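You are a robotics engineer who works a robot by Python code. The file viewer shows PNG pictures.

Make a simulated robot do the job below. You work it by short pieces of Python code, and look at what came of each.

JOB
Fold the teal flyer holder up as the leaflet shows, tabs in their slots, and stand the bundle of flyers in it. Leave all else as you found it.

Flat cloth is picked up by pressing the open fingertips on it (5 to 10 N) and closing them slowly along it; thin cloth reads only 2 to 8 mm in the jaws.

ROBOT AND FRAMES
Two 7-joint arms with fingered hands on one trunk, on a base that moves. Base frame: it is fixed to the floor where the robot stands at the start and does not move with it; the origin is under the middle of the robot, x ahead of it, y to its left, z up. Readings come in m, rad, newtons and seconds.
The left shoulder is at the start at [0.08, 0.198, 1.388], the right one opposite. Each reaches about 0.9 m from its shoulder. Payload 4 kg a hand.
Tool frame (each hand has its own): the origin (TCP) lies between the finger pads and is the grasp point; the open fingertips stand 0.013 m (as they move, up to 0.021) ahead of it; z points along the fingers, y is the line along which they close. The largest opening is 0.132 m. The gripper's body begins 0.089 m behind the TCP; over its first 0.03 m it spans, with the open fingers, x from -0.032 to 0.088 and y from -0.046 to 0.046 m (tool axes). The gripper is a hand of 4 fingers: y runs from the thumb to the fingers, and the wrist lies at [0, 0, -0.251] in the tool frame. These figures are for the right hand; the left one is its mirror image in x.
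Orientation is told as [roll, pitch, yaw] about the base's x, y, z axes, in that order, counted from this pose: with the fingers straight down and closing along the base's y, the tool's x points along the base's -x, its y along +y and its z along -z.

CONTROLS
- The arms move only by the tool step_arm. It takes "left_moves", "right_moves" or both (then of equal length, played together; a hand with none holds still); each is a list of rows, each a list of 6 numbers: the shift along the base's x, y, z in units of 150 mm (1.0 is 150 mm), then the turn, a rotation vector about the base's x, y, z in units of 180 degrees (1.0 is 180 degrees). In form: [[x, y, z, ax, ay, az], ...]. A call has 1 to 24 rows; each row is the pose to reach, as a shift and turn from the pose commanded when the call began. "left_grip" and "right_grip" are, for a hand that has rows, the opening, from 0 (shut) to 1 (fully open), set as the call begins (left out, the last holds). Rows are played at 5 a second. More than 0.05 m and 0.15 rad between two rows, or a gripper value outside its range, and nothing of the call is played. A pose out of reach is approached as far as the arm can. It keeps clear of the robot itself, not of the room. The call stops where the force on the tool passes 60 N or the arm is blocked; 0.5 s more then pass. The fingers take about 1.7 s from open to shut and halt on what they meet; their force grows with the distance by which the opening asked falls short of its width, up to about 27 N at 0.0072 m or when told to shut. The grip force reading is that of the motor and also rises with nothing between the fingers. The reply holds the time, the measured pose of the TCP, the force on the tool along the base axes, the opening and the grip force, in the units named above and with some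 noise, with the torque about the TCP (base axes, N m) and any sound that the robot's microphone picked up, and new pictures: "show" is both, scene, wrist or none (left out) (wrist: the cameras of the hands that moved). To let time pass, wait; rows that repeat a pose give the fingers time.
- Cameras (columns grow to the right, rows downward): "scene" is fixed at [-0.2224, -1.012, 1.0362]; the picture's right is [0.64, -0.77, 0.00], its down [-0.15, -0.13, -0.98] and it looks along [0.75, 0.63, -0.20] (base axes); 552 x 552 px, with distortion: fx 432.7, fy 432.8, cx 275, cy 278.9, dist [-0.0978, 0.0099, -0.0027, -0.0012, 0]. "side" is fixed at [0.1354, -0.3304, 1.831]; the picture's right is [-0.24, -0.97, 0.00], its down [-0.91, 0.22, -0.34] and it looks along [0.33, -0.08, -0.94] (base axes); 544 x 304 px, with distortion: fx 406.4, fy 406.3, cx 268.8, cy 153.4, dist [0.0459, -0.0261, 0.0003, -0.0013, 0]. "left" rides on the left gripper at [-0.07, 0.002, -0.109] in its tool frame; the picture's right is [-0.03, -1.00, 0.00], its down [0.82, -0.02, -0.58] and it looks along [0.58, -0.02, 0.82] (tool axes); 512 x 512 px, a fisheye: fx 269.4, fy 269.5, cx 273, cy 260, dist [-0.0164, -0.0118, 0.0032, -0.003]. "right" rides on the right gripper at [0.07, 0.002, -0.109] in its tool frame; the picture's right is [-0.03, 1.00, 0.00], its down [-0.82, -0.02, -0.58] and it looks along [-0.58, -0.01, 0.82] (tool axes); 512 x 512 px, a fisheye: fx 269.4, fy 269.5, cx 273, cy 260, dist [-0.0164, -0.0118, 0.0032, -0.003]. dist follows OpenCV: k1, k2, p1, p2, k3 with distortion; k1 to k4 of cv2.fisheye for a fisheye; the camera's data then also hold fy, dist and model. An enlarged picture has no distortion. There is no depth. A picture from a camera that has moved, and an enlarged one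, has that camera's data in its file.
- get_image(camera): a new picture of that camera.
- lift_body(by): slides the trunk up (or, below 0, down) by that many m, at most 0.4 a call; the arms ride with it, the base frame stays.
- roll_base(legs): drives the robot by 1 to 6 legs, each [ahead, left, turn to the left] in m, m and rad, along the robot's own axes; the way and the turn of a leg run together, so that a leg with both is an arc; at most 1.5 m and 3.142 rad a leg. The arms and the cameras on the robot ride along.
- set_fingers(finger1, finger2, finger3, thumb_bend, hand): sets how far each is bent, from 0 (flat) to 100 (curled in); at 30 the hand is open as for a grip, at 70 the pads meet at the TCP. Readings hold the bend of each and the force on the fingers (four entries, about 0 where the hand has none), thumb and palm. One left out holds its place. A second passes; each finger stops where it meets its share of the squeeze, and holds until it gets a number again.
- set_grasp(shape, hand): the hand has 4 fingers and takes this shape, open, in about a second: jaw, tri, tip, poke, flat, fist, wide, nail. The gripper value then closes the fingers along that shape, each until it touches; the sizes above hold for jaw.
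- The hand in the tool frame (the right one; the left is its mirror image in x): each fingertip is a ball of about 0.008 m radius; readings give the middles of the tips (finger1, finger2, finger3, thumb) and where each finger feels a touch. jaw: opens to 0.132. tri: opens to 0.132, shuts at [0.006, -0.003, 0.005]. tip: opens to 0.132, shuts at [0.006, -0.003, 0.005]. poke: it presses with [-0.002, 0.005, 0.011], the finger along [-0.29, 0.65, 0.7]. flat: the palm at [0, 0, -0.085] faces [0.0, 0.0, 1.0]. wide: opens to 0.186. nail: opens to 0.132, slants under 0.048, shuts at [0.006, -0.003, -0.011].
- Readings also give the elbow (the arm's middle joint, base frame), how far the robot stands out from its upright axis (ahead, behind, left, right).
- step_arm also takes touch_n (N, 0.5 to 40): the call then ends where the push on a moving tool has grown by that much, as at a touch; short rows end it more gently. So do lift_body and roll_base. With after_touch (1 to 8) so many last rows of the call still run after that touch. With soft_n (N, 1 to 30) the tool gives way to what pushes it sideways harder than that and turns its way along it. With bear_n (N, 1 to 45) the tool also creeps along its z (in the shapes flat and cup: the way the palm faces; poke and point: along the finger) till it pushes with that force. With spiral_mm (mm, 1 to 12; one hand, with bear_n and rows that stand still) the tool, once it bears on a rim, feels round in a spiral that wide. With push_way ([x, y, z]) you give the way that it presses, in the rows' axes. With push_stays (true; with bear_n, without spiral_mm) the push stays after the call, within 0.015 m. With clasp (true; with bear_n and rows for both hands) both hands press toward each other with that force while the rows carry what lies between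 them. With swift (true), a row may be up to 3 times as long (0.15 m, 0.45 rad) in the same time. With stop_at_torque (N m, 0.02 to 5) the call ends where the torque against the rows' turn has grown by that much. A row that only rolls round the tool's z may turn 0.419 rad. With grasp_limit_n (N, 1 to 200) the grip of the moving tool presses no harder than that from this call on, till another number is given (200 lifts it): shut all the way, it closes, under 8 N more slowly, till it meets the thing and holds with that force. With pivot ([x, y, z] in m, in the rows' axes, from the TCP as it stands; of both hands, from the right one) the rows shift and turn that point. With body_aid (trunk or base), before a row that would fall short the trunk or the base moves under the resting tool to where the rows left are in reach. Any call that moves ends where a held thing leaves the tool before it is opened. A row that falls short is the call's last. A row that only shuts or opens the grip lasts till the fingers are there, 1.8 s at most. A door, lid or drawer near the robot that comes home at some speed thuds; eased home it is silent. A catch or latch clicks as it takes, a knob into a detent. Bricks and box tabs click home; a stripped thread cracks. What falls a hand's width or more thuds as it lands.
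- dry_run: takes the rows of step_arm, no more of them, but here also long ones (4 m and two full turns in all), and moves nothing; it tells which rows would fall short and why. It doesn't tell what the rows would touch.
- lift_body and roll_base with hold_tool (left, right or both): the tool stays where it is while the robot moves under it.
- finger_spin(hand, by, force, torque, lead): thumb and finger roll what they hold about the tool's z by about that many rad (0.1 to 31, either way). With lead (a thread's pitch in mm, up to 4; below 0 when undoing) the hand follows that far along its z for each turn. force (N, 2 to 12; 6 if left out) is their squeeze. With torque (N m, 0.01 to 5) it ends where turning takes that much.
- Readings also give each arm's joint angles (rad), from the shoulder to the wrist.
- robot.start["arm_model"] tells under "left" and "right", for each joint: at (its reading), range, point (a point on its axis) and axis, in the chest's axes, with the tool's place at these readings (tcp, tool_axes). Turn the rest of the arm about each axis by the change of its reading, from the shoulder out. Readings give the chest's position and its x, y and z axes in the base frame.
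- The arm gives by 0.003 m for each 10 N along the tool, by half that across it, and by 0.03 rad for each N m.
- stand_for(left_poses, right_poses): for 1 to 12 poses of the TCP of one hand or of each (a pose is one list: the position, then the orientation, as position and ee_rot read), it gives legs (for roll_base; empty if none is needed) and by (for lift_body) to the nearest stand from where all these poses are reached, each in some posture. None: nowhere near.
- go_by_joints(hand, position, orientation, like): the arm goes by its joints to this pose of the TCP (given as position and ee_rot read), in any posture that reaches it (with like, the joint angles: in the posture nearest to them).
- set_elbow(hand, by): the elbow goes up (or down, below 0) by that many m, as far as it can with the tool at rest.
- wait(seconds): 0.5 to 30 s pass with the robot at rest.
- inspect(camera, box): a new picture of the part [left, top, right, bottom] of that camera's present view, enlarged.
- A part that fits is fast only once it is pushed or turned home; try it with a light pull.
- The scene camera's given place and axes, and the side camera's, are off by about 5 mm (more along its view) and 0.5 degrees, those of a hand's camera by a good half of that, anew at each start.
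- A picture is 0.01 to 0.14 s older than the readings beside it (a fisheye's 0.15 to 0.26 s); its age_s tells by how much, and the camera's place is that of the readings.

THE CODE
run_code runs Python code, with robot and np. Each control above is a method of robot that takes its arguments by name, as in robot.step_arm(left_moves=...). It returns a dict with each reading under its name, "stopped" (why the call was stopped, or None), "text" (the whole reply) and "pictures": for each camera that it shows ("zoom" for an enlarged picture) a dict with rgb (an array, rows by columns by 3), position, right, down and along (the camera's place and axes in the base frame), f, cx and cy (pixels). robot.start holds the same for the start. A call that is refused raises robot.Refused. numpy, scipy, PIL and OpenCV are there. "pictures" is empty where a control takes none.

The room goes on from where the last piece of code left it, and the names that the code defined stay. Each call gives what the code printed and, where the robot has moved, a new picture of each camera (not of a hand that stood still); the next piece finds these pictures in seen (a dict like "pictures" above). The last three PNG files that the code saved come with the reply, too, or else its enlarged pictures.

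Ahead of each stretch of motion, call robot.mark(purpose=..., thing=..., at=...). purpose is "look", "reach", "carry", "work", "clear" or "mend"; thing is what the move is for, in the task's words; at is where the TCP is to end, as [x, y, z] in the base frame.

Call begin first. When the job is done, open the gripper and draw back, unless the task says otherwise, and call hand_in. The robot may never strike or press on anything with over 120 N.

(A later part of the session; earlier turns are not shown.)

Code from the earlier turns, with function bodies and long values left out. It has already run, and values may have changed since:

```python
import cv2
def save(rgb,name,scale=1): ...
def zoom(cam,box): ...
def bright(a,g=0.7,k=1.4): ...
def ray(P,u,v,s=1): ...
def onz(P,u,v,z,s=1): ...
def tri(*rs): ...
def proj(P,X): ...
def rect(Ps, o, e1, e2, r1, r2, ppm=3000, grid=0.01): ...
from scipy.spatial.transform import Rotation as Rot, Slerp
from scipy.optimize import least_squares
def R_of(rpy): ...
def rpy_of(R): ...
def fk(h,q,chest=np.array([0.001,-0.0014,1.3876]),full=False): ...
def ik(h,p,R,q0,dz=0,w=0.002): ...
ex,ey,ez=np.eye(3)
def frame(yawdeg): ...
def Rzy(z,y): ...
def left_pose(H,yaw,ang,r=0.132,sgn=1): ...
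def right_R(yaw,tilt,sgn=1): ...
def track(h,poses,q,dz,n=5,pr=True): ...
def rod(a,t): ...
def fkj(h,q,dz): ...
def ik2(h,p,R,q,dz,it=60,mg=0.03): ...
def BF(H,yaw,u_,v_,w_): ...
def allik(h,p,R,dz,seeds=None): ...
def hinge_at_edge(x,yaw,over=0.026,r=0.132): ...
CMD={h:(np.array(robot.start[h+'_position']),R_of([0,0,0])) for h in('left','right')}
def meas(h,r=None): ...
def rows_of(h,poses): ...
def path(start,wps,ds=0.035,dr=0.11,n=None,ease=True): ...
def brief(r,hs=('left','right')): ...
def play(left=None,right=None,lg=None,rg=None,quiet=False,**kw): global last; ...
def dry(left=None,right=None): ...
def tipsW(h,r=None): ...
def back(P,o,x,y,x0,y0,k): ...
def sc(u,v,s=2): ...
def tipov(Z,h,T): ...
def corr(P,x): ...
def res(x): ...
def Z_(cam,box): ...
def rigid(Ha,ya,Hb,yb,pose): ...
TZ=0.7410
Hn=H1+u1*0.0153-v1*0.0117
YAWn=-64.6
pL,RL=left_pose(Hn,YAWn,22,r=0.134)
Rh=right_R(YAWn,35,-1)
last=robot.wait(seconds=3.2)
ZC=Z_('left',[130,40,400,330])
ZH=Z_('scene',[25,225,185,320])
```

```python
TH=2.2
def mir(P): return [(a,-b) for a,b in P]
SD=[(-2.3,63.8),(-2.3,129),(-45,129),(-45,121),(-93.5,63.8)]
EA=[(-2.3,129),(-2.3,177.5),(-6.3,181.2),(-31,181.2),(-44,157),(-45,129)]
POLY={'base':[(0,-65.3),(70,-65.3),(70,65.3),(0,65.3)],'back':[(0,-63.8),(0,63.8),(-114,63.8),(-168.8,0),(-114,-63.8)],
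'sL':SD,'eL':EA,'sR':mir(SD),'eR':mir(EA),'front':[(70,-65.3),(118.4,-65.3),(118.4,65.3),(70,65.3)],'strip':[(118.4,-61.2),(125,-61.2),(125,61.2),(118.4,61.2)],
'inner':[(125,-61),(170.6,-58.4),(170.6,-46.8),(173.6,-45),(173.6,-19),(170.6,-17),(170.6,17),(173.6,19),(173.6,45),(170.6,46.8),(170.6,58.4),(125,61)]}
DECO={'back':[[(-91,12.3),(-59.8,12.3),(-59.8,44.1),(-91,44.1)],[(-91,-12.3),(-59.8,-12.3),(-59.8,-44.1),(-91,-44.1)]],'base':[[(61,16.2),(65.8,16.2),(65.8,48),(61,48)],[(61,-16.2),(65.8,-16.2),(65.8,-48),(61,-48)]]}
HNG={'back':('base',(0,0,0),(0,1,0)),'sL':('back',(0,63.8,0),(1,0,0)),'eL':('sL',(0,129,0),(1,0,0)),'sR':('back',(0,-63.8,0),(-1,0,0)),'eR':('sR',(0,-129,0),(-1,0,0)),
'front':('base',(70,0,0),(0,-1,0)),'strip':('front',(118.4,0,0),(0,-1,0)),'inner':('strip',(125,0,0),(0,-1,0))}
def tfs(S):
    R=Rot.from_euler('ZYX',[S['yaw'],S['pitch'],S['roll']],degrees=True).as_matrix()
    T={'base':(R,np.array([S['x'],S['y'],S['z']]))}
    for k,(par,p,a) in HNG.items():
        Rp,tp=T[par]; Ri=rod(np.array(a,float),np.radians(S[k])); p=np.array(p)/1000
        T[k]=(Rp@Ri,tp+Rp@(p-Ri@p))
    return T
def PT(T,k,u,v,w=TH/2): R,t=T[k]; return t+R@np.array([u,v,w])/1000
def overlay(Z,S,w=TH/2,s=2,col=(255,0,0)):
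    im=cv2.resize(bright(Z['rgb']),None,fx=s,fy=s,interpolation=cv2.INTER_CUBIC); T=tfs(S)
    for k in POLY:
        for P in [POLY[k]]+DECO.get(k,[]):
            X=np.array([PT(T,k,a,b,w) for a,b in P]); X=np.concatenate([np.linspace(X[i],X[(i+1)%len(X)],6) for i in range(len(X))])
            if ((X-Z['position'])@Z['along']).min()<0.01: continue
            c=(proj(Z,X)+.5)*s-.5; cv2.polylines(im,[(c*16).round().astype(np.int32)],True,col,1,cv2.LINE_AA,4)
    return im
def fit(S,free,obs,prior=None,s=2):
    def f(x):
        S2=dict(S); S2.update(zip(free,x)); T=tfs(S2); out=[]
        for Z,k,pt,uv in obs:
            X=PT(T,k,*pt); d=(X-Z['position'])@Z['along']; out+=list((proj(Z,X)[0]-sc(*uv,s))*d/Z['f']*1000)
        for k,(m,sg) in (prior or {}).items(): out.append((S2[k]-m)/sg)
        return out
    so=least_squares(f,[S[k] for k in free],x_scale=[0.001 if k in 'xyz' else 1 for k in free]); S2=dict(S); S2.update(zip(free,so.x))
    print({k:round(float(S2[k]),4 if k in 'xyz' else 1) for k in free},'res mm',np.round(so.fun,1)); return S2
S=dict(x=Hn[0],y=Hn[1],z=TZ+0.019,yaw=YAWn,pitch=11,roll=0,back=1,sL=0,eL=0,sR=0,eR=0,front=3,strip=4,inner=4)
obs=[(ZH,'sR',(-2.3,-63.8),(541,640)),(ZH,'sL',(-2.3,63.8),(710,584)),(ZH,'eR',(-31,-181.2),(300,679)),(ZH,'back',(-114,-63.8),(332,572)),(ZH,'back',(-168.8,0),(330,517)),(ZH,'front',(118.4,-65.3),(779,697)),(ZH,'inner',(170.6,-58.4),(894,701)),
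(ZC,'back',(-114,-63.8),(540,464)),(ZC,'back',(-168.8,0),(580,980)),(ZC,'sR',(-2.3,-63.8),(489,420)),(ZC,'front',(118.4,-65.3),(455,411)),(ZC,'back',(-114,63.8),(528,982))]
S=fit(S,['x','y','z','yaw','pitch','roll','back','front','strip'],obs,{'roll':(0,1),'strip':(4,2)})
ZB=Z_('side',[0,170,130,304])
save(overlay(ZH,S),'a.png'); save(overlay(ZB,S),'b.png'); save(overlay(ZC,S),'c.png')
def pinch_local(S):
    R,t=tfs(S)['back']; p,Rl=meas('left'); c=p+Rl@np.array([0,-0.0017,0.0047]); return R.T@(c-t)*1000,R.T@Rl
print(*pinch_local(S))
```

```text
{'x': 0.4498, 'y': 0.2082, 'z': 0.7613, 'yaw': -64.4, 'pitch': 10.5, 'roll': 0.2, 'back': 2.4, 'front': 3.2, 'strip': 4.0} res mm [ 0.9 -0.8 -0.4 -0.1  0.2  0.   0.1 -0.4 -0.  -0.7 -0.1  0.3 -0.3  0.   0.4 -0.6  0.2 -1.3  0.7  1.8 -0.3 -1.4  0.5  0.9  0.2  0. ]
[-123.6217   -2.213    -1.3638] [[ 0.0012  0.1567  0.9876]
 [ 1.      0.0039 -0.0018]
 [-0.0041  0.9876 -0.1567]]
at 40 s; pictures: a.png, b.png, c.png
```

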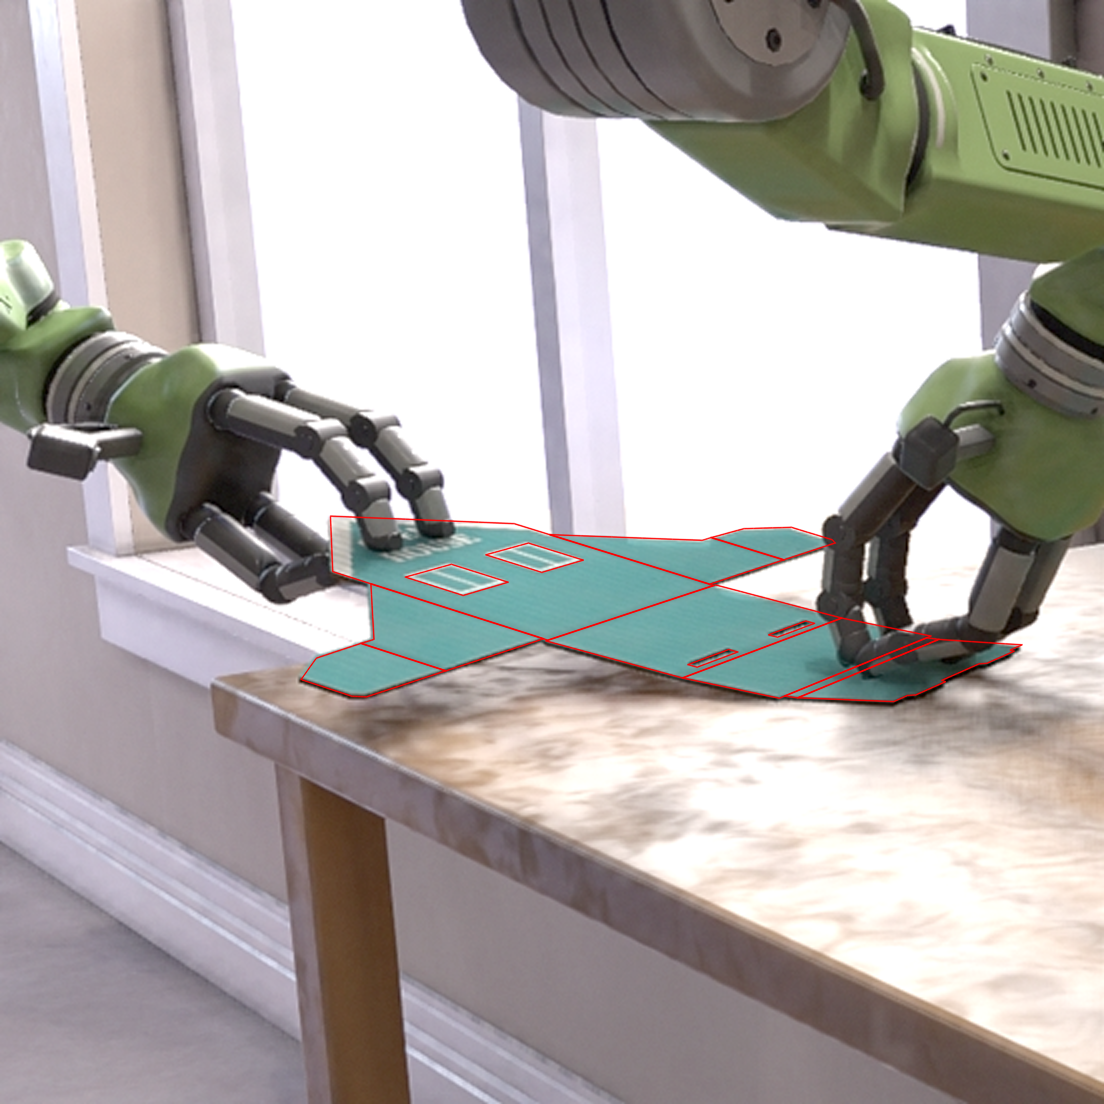

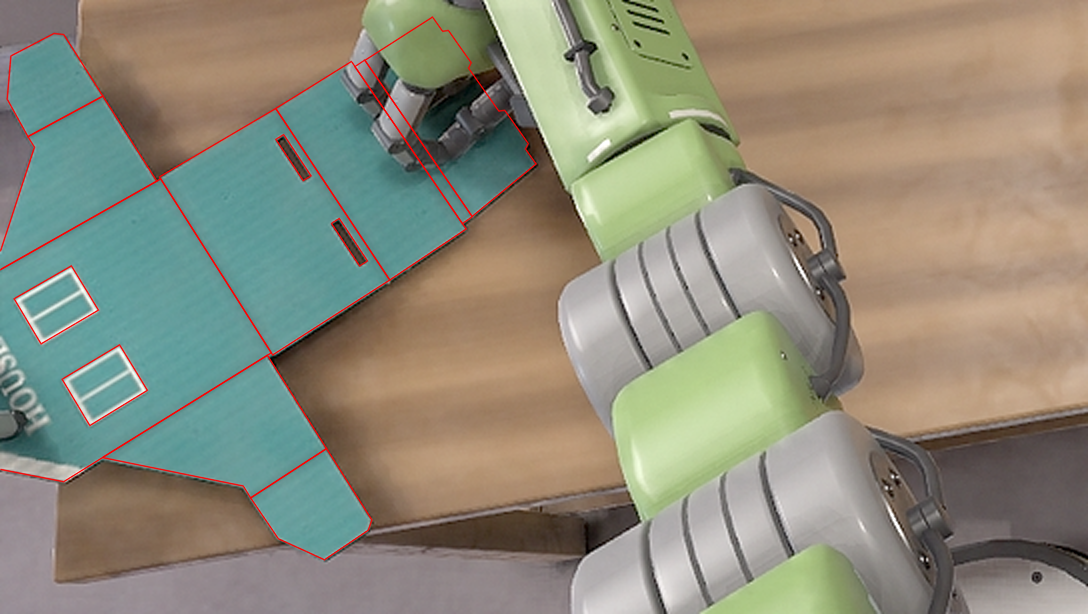

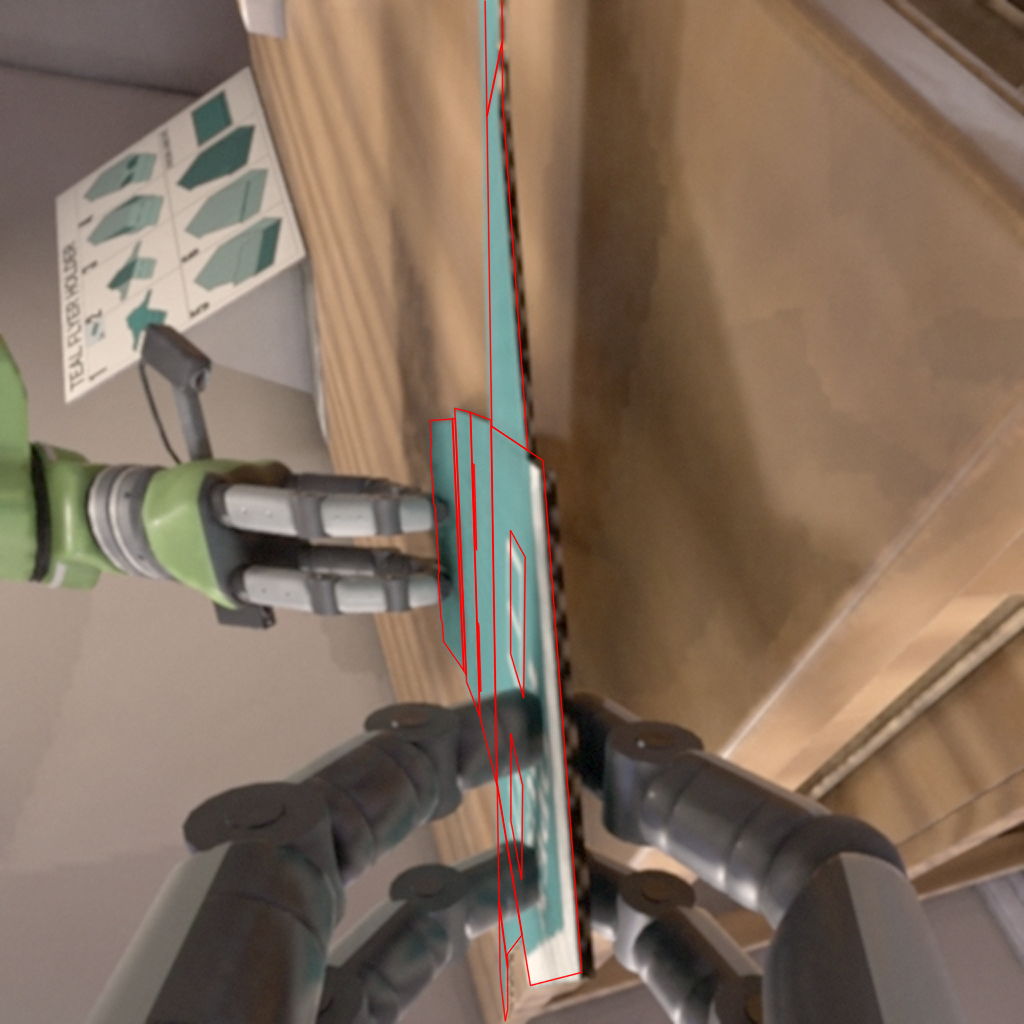

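```python
RP=0.1236; VP=-0.0022; PIN=np.array([0,-0.0017,0.0047])
T=tfs(S); YW=S['yaw']; uu,vv=frame(YW)
Hf=PT(T,'inner',150,0,0)-uu*0.150; Hf[2]=TZ+0.0011; print(Hf)
def Lp(H,yaw,th,lead=0,lift=0,rp=None):
    u,v=frame(yaw); a=np.radians(th); c=H+ez*lift+v*VP+(rp or RP)*(-u*np.cos(a)+ez*np.sin(a))
    R=left_pose(H,yaw,th+lead)[1]; return c-R@PIN,R
print(Lp(Hf,YW,12.9,9,0.0195)[0]+uu*0.0016,meas('left')[0],CMD['left'][0])
ths=np.linspace(13,80,15)[1:]
lp=[]
for th in ths:
    s=min(1,(th-13)/37); lift=0.0195*(1-s)+0.0007*s; H=Hf+uu*lift**2/(2*0.12)
    lp.append(Lp(H,YW,th,9*max(0,1-(th-13)/55),lift))
dry(left=lp+[Lp(Hf,YW,t,-(t-80)/8) for t in (90,100,110,120,128)])
robot.mark(purpose='work',thing='back wall of the teal flyer holder',at=[float(x) for x in lp[-1][0]])
play(left=lp+[lp[-1]]*2); brief(last,['right']); print(last['left_mean force'],last['left_fingertips'])
ZH=Z_('scene',[35,195,195,320]); 
S.update(x=Hf[0],y=Hf[1],z=Hf[2],pitch=0,roll=0,back=80,front=0,strip=0,inner=0)
save(overlay(ZH,S),'a.png')
ZC=Z_('left',[130,20,400,330]); save(overlay(ZC,S),'b.png')
```

```text
[0.4491 0.2097 0.7421]
[0.3941 0.3193 0.7925] [0.394  0.3196 0.7909] [0.3944 0.32   0.7922]
every row is in reach
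left fingertips at the last pose, as now bent (base frame): [[0.466, 0.129, 0.835], [0.498, 0.144, 0.835], [0.493, 0.154, 0.842], [0.461, 0.138, 0.842]]
t 43.6 stopped: None
  left [0.4373 0.2269 0.8703] rot [ 0.167  0.003 -2.692] F [0.0, 1.5, 1.4] T [0.04, 0.08, -0.04] w 0.0004 ff [26.2, 25.0, 25.2, 0.1, 27.1, 0.0] q [ 0.2  -0.49  1.1   1.33  1.09 -2.41 -0.35]
  > left_touch: [[-0.0181, 0.0, 0.0041], [0.0172, 0.0005, 0.0044], [0.0184, -0.0029, 0.0049], [-0.0179, -0.0036, 0.0044]]
  > right_touch: [-, -, [-0.0183, -0.0262, -0.0018], -]
  > left joints allow a turn about the tool's z of: [2.967, -2.443]
t 43.6 stopped: None
  right [0.5069 0.0837 0.7565] rot [ 0.609 -0.006  0.445] F [0.3, -1.9, 7.2] T [0.0, -0.2, -0.04] w 0.0001 ff [0.0, 0.0, 0.8, 0.0, 0.0, 0.1] q [-0.3   0.56  0.05  0.79  1.18 -1.82 -1.22]
  > left_touch: [[-0.0181, 0.0, 0.0041], [0.0172, 0.0005, 0.0044], [0.0184, -0.0029, 0.0049], [-0.0179, -0.0036, 0.0044]]
  > right_touch: [-, -, [-0.0183, -0.0262, -0.0018], -]
  > left joints allow a turn about the tool's z of: [2.967, -2.443]
[-0.8, 1.14, 2.37] [[-0.0181, 0.0046, 0.0042], [0.0179, 0.0042, 0.0039], [0.0179, -0.008, 0.0047], [-0.018, -0.0071, 0.0033]]
at 44 s; pictures: scene, left, side, a.png, b.png
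```

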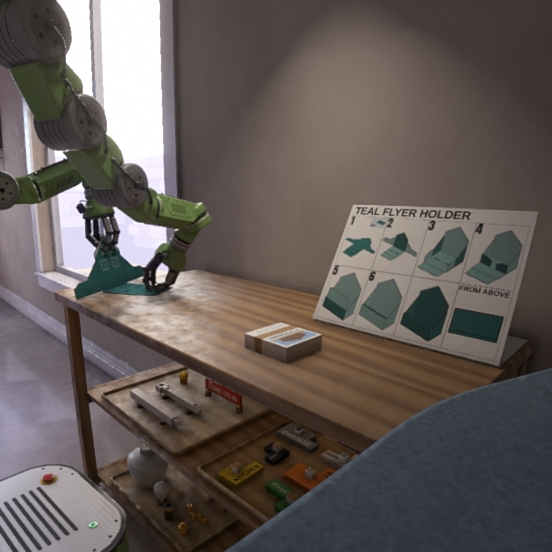

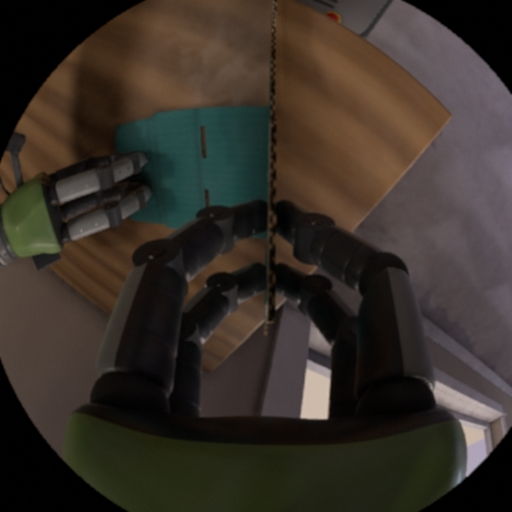

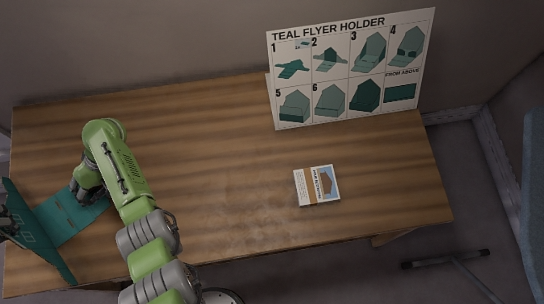

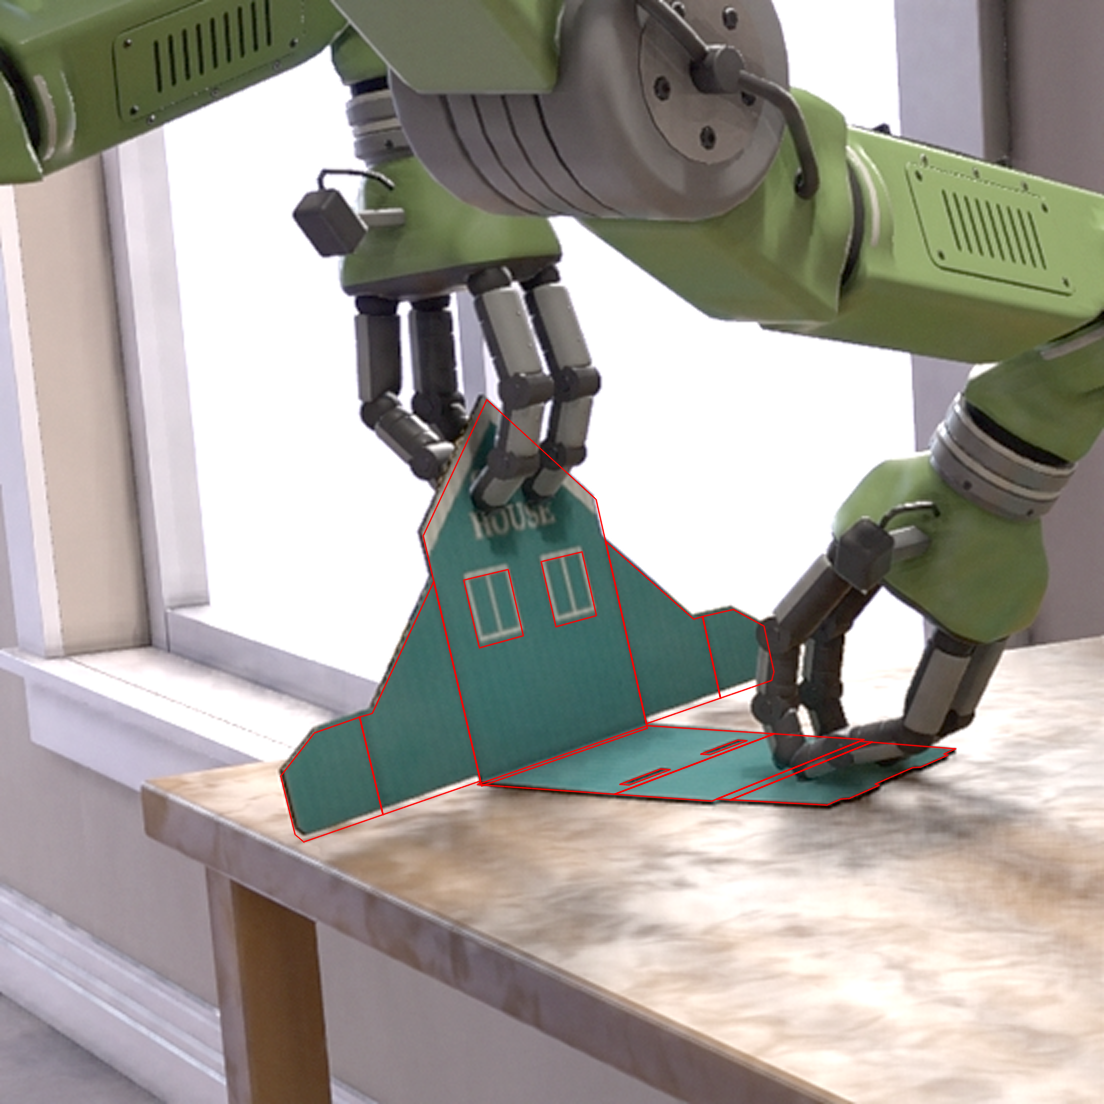

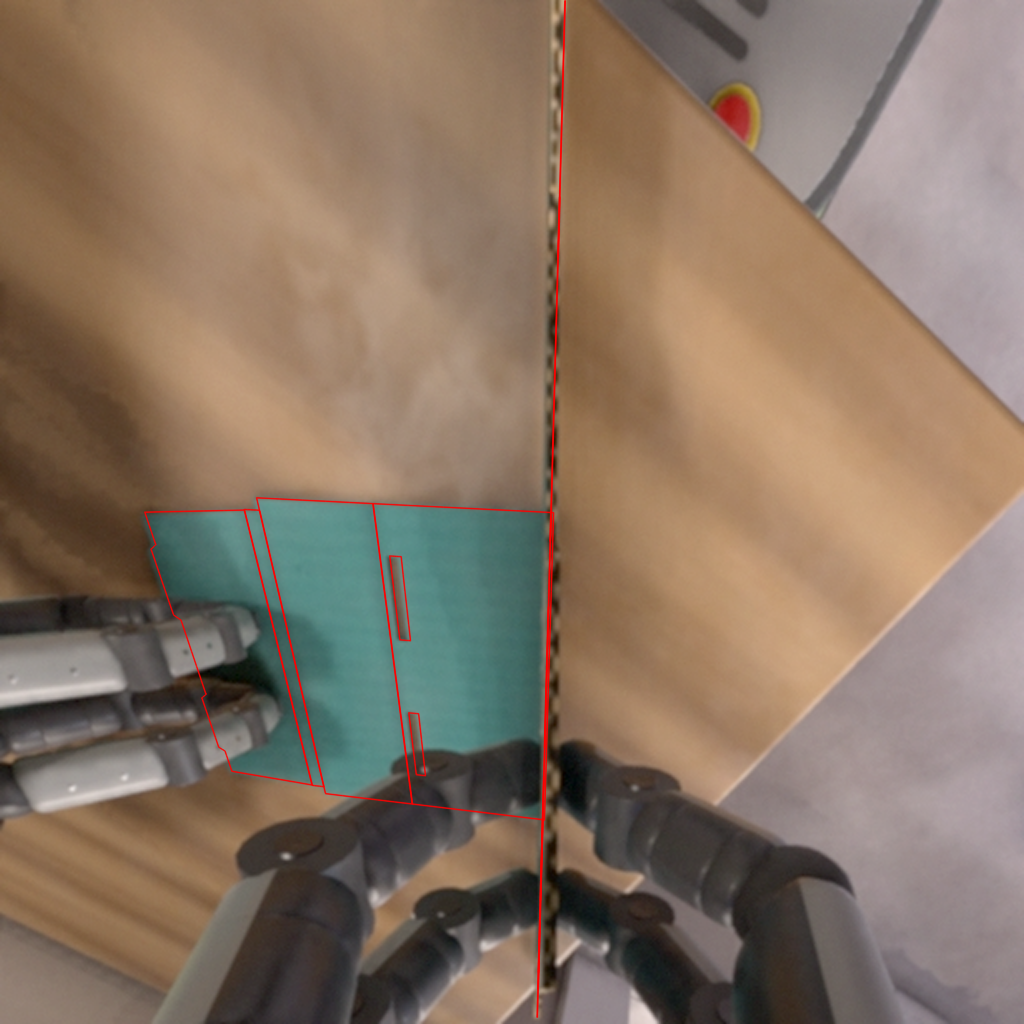

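```python
RP=0.1243
lp=[Lp(Hf,YW,t,0,0.0005) for t in (85,91,97,102,106,108,108,105,100,95,91,90)]
robot.mark(purpose='work',thing='back wall of the teal flyer holder',at=[float(x) for x in lp[-1][0]])
play(left=lp); brief(last,['right'])
H2=np.array([0.43,0.07,TZ+0.0011]); Y2=-86; u2,v2=frame(Y2)
def Rp(H,yaw,tip,tilt=0,loc=(0,0.066,0.005)):
    R=right_R(yaw,tilt,-1); return BF(H,yaw,*tip)-R@np.array(loc),R
CMD['right']=(meas('right')[0],Rh)
rp=path(CMD['right'],[(CMD['right'][0]+ez*0.035+uu*0.03,Rh),(np.array([0.46,-0.08,0.86]),right_R(-78,20,-1)),Rp(H2,Y2,(130,-100,125),6)],n=16)
lp=[CMD['left']]*2+path(CMD['left'],[Lp(Hf+(H2-Hf)*0.15,YW-3,90,0,0.022),Lp(H2,Y2,90,0,0.035)],n=14)
dry(left=lp,right=rp)
rr=[rp[-1],Rp(H2,Y2,(-20,-132,85),6),Rp(H2,Y2,(-20,-132,32),6),Rp(H2,Y2,(50,-73,32),6),Rp(H2,Y2,(120,0,90),6),Rp(H2,Y2,(40,132,90),6),Rp(H2,Y2,(-20,132,85),6),Rp(H2,Y2,(-20,132,32),6),Rp(H2,Y2,(50,73,32),6)]
dry(left=[lp[-1]]+[Lp(H2,Y2,89)]*8,right=rr)
```

```text
t 46.4 stopped: None
  left [0.4468 0.2078 0.8707] rot [-0.001 -0.002 -2.693] F [-1.4, 0.3, 1.6] T [0.05, -0.01, -0.04] w 0.0004 ff [25.8, 25.2, 24.9, 0.0, 26.9, 0.0] q [ 0.03 -0.44  1.16  1.19  0.96 -2.47 -0.19]
  > left_touch: [[-0.0182, -0.0004, 0.0046], [0.0176, 0.0, 0.0047], [0.018, -0.0022, 0.0052], [-0.0176, -0.0035, 0.0045]]
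  > right_touch: [-, -, [-0.0174, -0.0262, -0.0021], -]
  > left joints allow a turn about the tool's z of: [3.142, -3.316]
t 46.4 stopped: None
  right [0.5069 0.0839 0.7565] rot [ 0.609 -0.006  0.445] F [0.0, -0.4, 7.4] T [0.05, -0.16, -0.02] w 0.0001 ff [0.0, 0.2, 0.8, 0.0, 0.1, 0.1] q [-0.3   0.56  0.05  0.79  1.18 -1.82 -1.22]
  > left_touch: [[-0.0182, -0.0004, 0.0046], [0.0176, 0.0, 0.0047], [0.018, -0.0022, 0.0052], [-0.0176, -0.0035, 0.0045]]
  > right_touch: [-, -, [-0.0174, -0.0262, -0.0021], -]
  > left joints allow a turn about the tool's z of: [3.142, -3.316]
every row is in reach
left fingertips at the last pose, as now bent (base frame): [[0.41, 0.064, 0.902], [0.446, 0.067, 0.901], [0.445, 0.079, 0.9], [0.409, 0.076, 0.902]]
right fingertips at the last pose, as now bent (base frame): [[0.324, -0.129, 0.858], [0.36, -0.127, 0.857], [0.36, -0.135, 0.858], [0.324, -0.138, 0.858]]
every row is in reach
left fingertips at the last pose, as now bent (base frame): [[0.41, 0.066, 0.867], [0.446, 0.069, 0.867], [0.445, 0.081, 0.865], [0.409, 0.078, 0.866]]
right fingertips at the last pose, as now bent (base frame): [[0.491, -0.037, 0.765], [0.527, -0.035, 0.764], [0.527, -0.043, 0.765], [0.491, -0.046, 0.765]]
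at 46 s; pictures: scene, left, side
```

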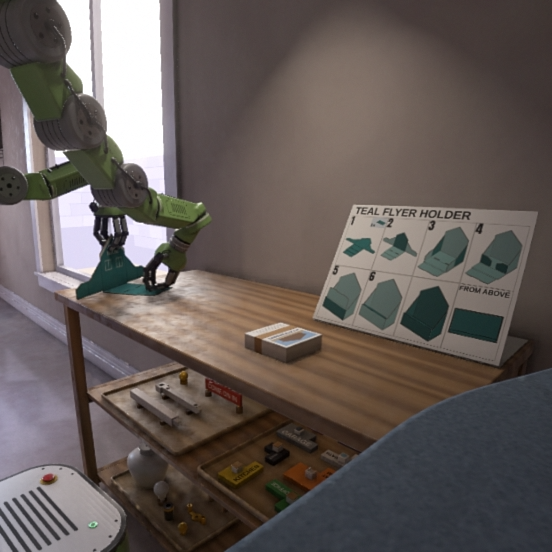

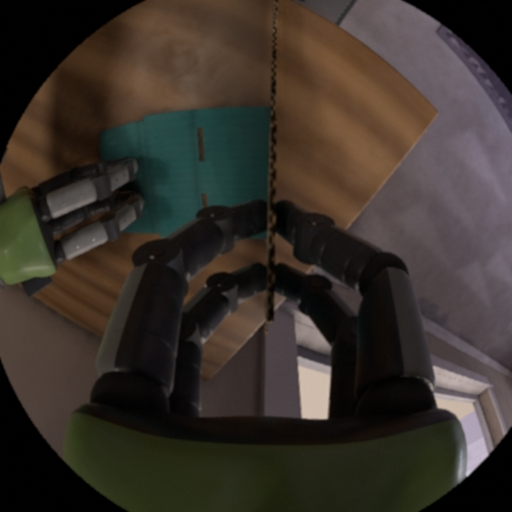

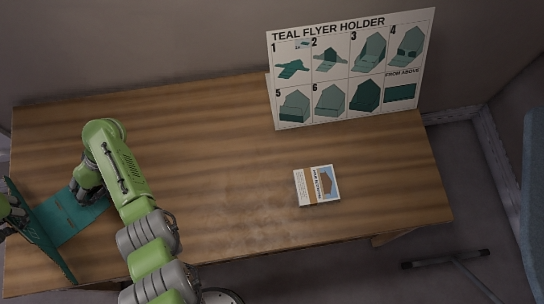

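```python
last=robot.wait(seconds=1.0); F=np.array(last['left_mean force']); print(F,'u',F@uu,'v',F@vv,last['left_torque'],np.array(last['left_torque'])@vv, last['right_mean force'])
```

```text
[-1.36  0.32  0.9 ] u -0.8758545589704707 v -1.0885213785363346 [0.06, -0.03, -0.02] 0.04116531313972928 [0.17, -0.61, 6.8]
at 47 s; pictures: scene, side
```

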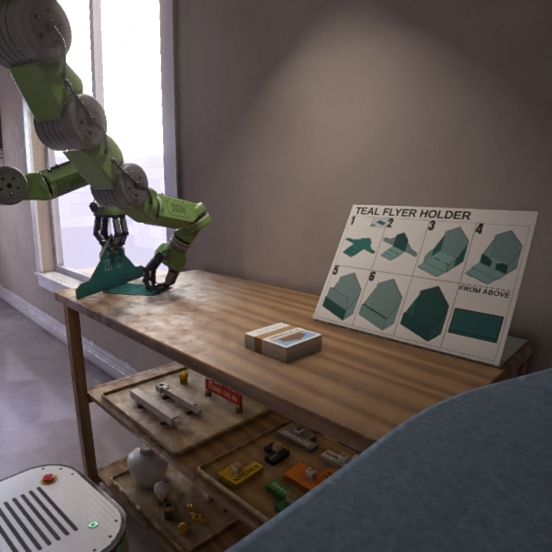

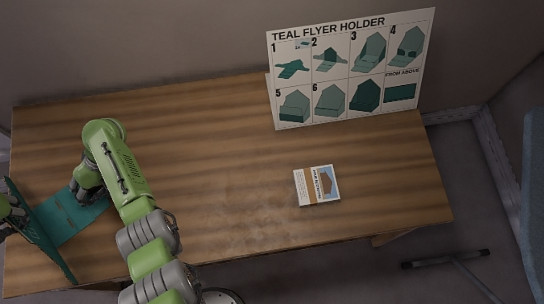

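```python
def rd(tag,th):
    F=np.array(last['left_mean force']); a=np.radians(th); n=uu*np.sin(a)+ez*np.cos(a); d=-uu*np.cos(a)+ez*np.sin(a)
    print(tag,'Fn %.2f Fd %.2f Fv %.2f  Tv %.3f'%(F@n,F@d,F@vv,np.array(last['left_torque'])@vv))
lp=[Lp(Hf,YW,t,-(t-90)*0.25,0.0005) for t in (95,102,109,116,121,125)]
robot.mark(purpose='work',thing='back wall of the teal flyer holder',at=[float(x) for x in Lp(Hf,YW,90)[0]])
play(left=lp+[lp[-1]]*4); rd('125',125)
ZH=Z_('scene',[55,195,215,320]); S.update(back=125); save(overlay(ZH,S),'a.png')
lp=[Lp(Hf,YW,t,-(t-90)*0.25,0.0005) for t in (120,113,106,99,94,90)]
play(left=lp+[lp[-1]]*4); rd('90',90)
print(robot.get_image(camera='side').keys())
```

```text
t 49.4 stopped: None
  left [0.4788 0.1412 0.8474] rot [-0.462 -0.001 -2.692] F [2.1, 2.2, 2.1] T [0.11, 0.07, 0.01] w 0.0008 ff [26.7, 25.4, 26.0, 0.0, 27.6, 0.1] q [-0.34  0.02  1.    0.64  0.71 -2.59  0.19]
  > left_touch: [[-0.0182, 0.0002, 0.0039], [0.0185, 0.0001, 0.004], [0.0181, -0.0022, 0.0044], [-0.0182, -0.0031, 0.0051]]
  > right_touch: [-, -, [-0.0182, -0.0262, -0.0019], -]
  > left joints allow a turn about the tool's z of: [3.316, -2.967]
125 Fn -1.86 Fd 0.35 Fv 1.35  Tv 0.129
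t 52.4 stopped: None
  left [0.4469 0.2094 0.8714] rot [-0.002 -0.002 -2.693] F [-1.1, -0.4, 0.6] T [-0.05, -0.04, -0.06] w 0.0007 ff [25.8, 25.7, 25.2, 0.0, 26.3, 0.1] q [ 0.03 -0.46  1.2   1.15  0.94 -2.44 -0.21]
  > left_touch: [[-0.0181, -0.0006, 0.0042], [0.018, -0.0002, 0.0048], [0.0178, -0.0022, 0.0037], [-0.018, -0.002, 0.0034]]
  > right_touch: [-, -, [-0.0174, -0.0264, -0.0018], -]
  > left joints allow a turn about the tool's z of: [3.142, -3.316]
90 Fn 0.16 Fd 0.51 Fv -0.70  Tv -0.062
dict_keys(['stopped', 'text', 'taken', 'pictures'])
at 52 s; pictures: scene, side, a.png
```

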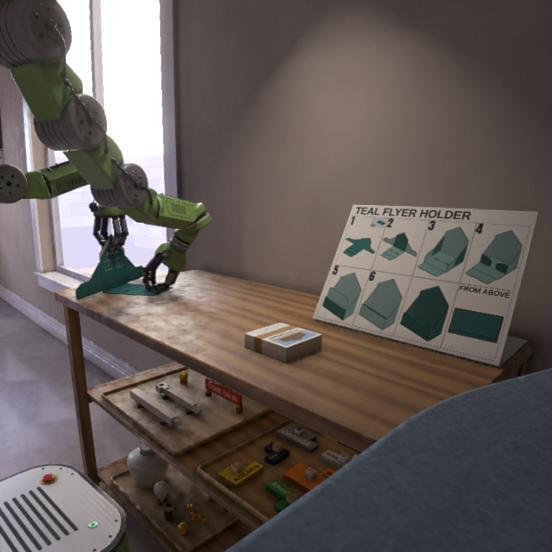

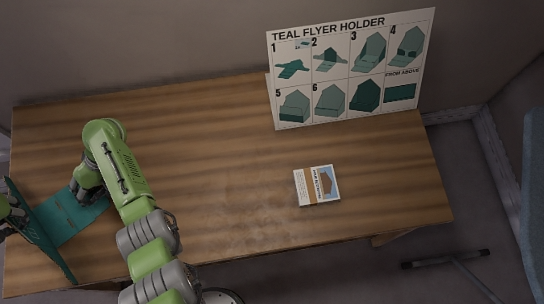

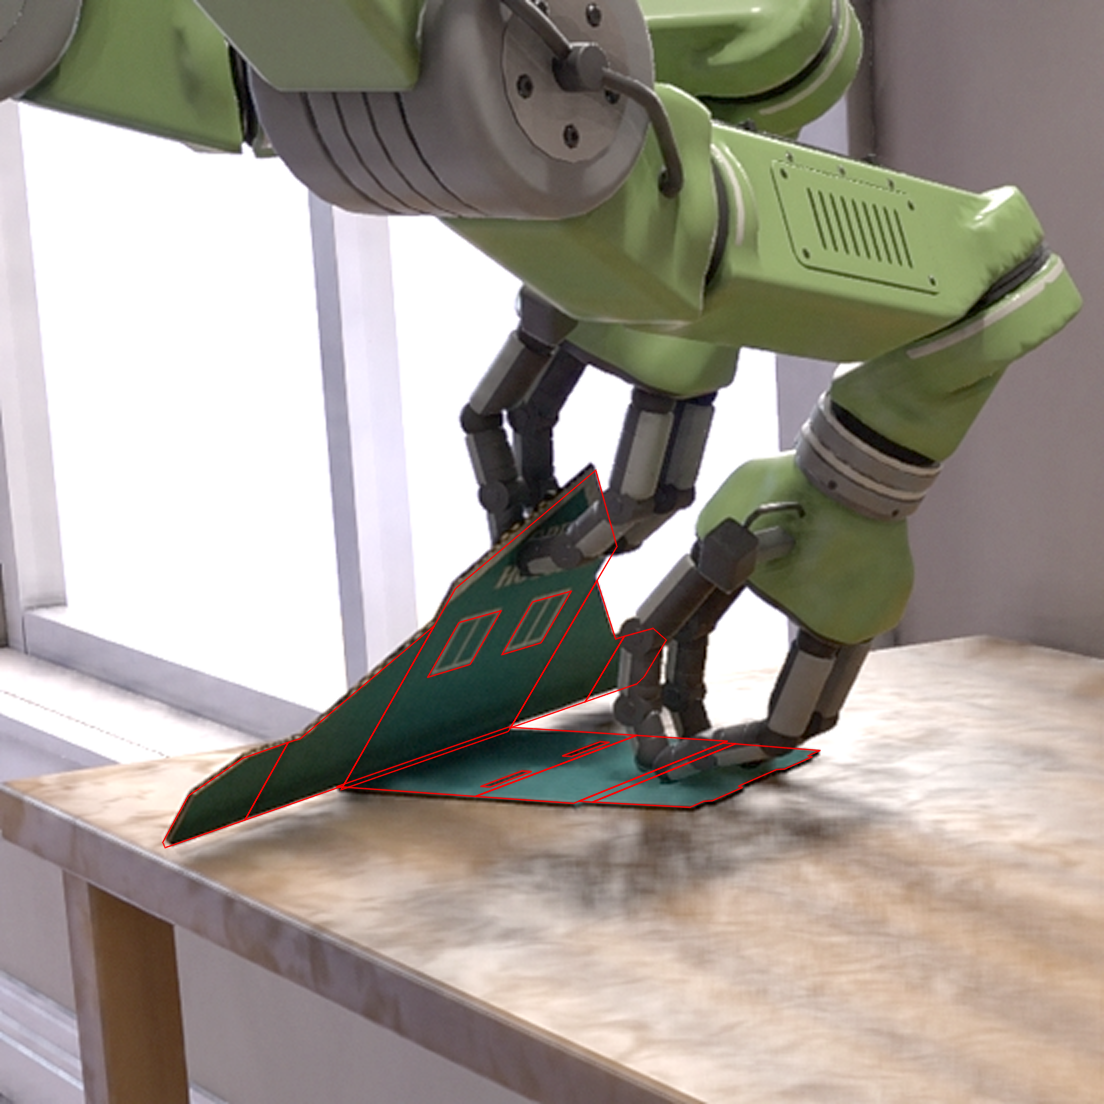

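```python
CMD['right']=(meas('right')[0],Rh)
rp=path(CMD['right'],[(CMD['right'][0]+ez*0.04+uu*0.03,Rh),(np.array([0.46,-0.09,0.87]),right_R(-78,20,-1)),Rp(H2,Y2,(130,-110,130),6)],n=16)
lp=[CMD['left']]*2+path(CMD['left'],[Lp(Hf+(H2-Hf)*0.15,YW-3,90,0,0.028),Lp(H2,Y2,90,0,0.045)],n=14)
robot.mark(purpose='carry',thing='teal flyer holder',at=[float(x) for x in lp[-1][0]])
play(left=lp,right=rp,rg=0.88); print(last['right_fingertips'])
ZH=Z_('scene',[75,190,235,330]); S.update(x=H2[0],y=H2[1],z=H2[2]+0.045,yaw=Y2,back=90); save(overlay(ZH,S),'a.png')
ZB=Z_('side',[10,130,200,304]); save(overlay(ZB,S),'b.png')
ZA=Z_('right',[250,120,500,400]); save(overlay(ZA,S),'c.png')
```

```text
OFF right [-0.0017 -0.0022 -0.0032]
t 56.6 stopped: None
  left [0.4271 0.0699 0.915 ] rot [ 0.002 -0.005 -3.072] F [-0.4, 0.4, -0.2] T [-0.01, 0.03, 0.01] w 0.0 ff [25.8, 25.4, 25.3, 0.1, 25.8, 0.0] q [-0.35 -0.48  1.34  1.1   1.05 -2.58 -0.1 ]
  right [ 0.3323 -0.1356  0.867 ] rot [0.106 0.002 0.075] F [0.3, -1.0, 0.0] T [-0.03, 0.02, 0.01] w 0.117 ff [0.0, 0.0, 0.0, 0.1, 0.0, 0.0] q [-0.14 -0.66  0.84  1.82  1.21 -2.64 -0.35]
  > left_touch: [[-0.0177, -0.0003, 0.0049], [0.0179, 0.0, 0.0041], [0.0178, -0.0034, 0.004], [-0.0186, -0.0039, 0.0038]]
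  > left joints allow a turn about the tool's z of: [3.142, -3.142]
  > right joints allow a turn about the tool's z of: [3.665, -2.793]
[[0.018, 0.066, 0.0063], [-0.0177, 0.0657, 0.0047], [-0.0171, -0.0655, 0.0046], [0.0182, -0.0654, 0.0055]]
at 57 s; pictures: scene, right, left, side, a.png, b.png, c.png
```

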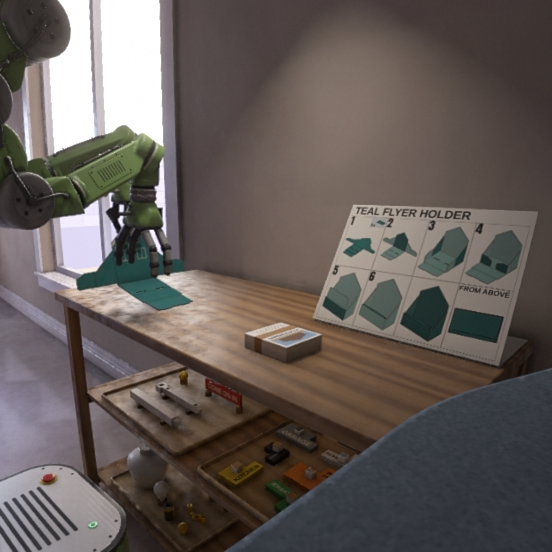

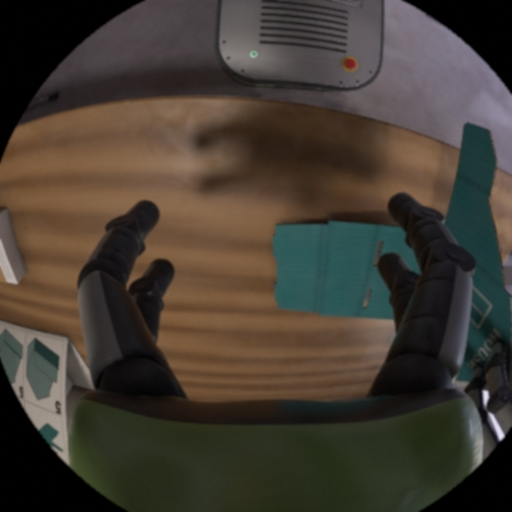

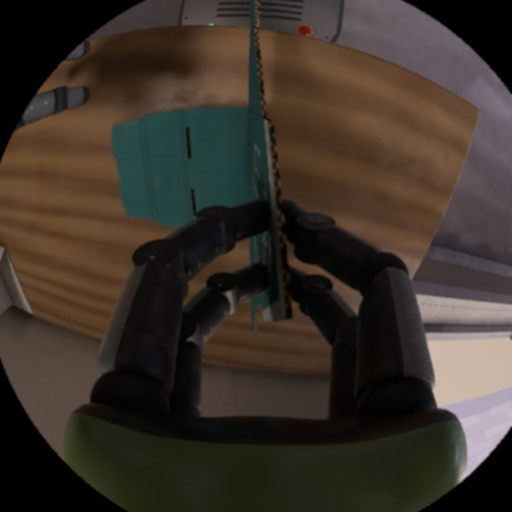

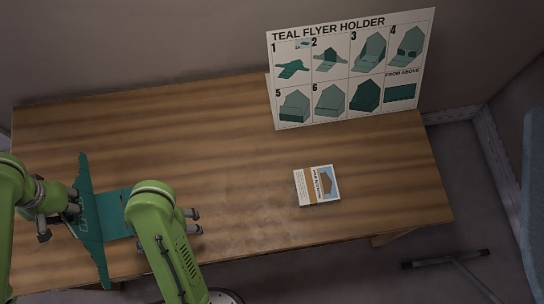

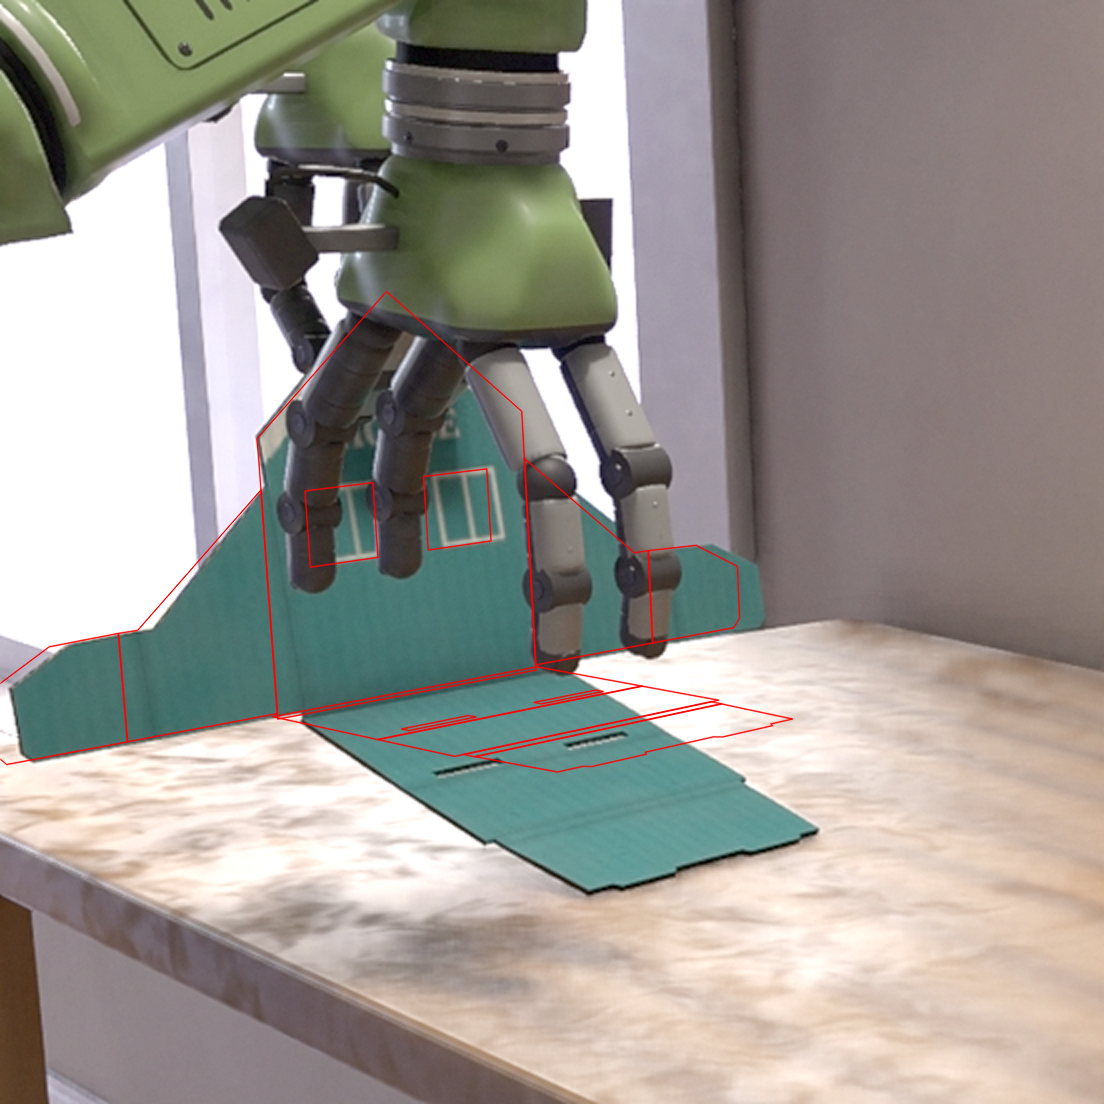

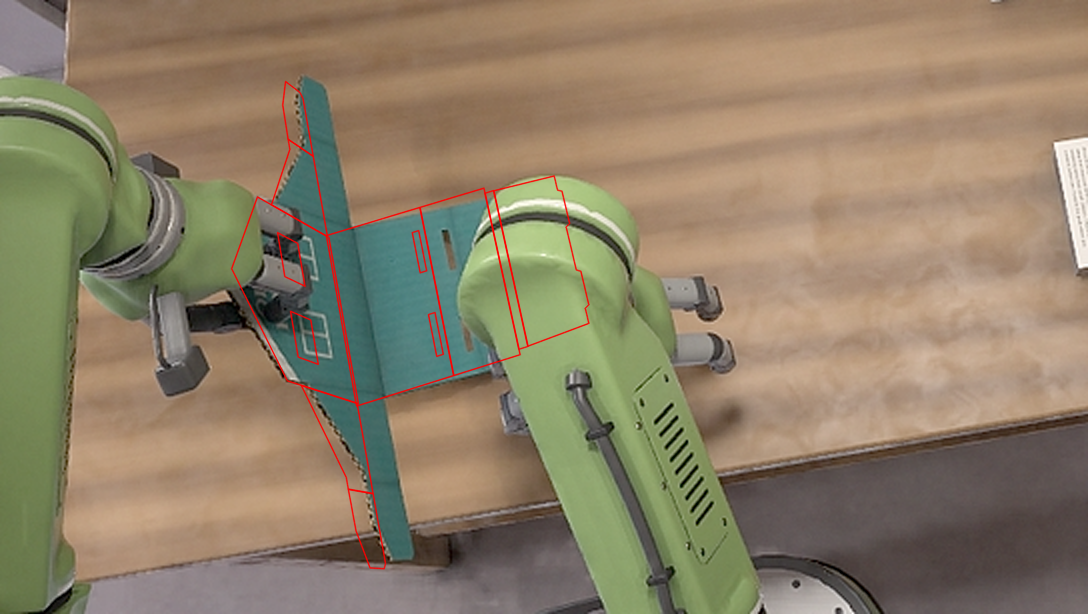

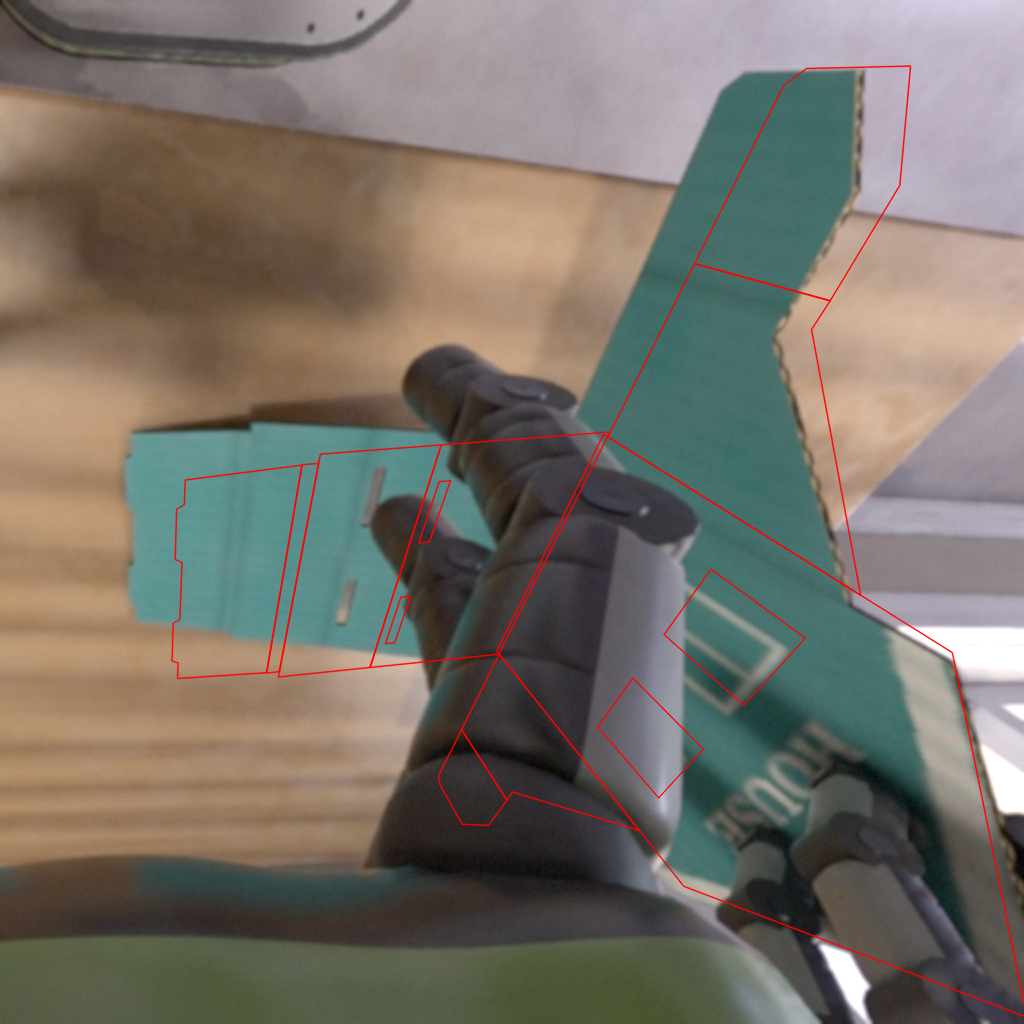

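```python
obs=[(ZH,'sR',(-2.3,-63.8),(302,716)),(ZH,'eL',(-2.3,177.5),(762,624)),(ZH,'eR',(-31,-181.2),(12,688)),(ZH,'front',(118.4,-65.3),(487,841)),(ZH,'front',(118.4,65.3),(746,779)),(ZH,'inner',(170.6,-58.4),(589,890)),(ZH,'inner',(170.6,58.4),(818,829)),(ZH,'back',(-114,-63.8),(259,438)),
(ZB,'sL',(-2.3,63.8),(352,228)),(ZB,'sR',(-2.3,-63.8),(385,398)),(ZB,'eR',(-31,-181.2),(390,561)),(ZB,'eL',(-31,181.2),(304,75)),(ZB,'back',(-114,-63.8),(291,380)),
(ZA,'eR',(-31,-181.2),(856,71)),(ZA,'back',(-114,-63.8),(951,659)),(ZA,'inner',(170.6,-58.4),(132,433)),(ZA,'front',(118.4,-65.3),(252,422)),(ZA,'inner',(170.6,58.4),(139,621))]
S=fit(S,['x','y','z','yaw','pitch','roll','back','front','strip'],obs,{'strip':(0,3)})
print(*pinch_local(S)); print(PT(tfs(S),'inner',173.6,0,-1.1))
save(overlay(ZH,S),'a.png')
```

```text
{'x': 0.431, 'y': 0.0496, 'z': 0.7895, 'yaw': -85.7, 'pitch': 17.9, 'roll': 0.1, 'back': 63.0, 'front': 3.6, 'strip': 1.0} res mm [ 1.4 -0.9 -0.7  1.  -0.2  1.  -0.4  0.1  0.3 -0.7  0.1 -0.2  1.2 -0.9 -0.  -0.7  0.2 -0.1 -0.9 -2.9  1.9 -0.6 -0.4 -0.1 -0.5 -0.2  0.8 -1.4 -0.4 -1.   0.7
 -1.   1.6 -0.8 -0.5 -1.2  0.3]
[-122.841    -2.3145   -2.7485] [[ 0.0065  0.1571  0.9876]
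 [ 1.     -0.0048 -0.0059]
 [ 0.0038  0.9876 -0.1571]]
[ 0.4435 -0.117   0.7423]
at 57 s; pictures: a.png
```

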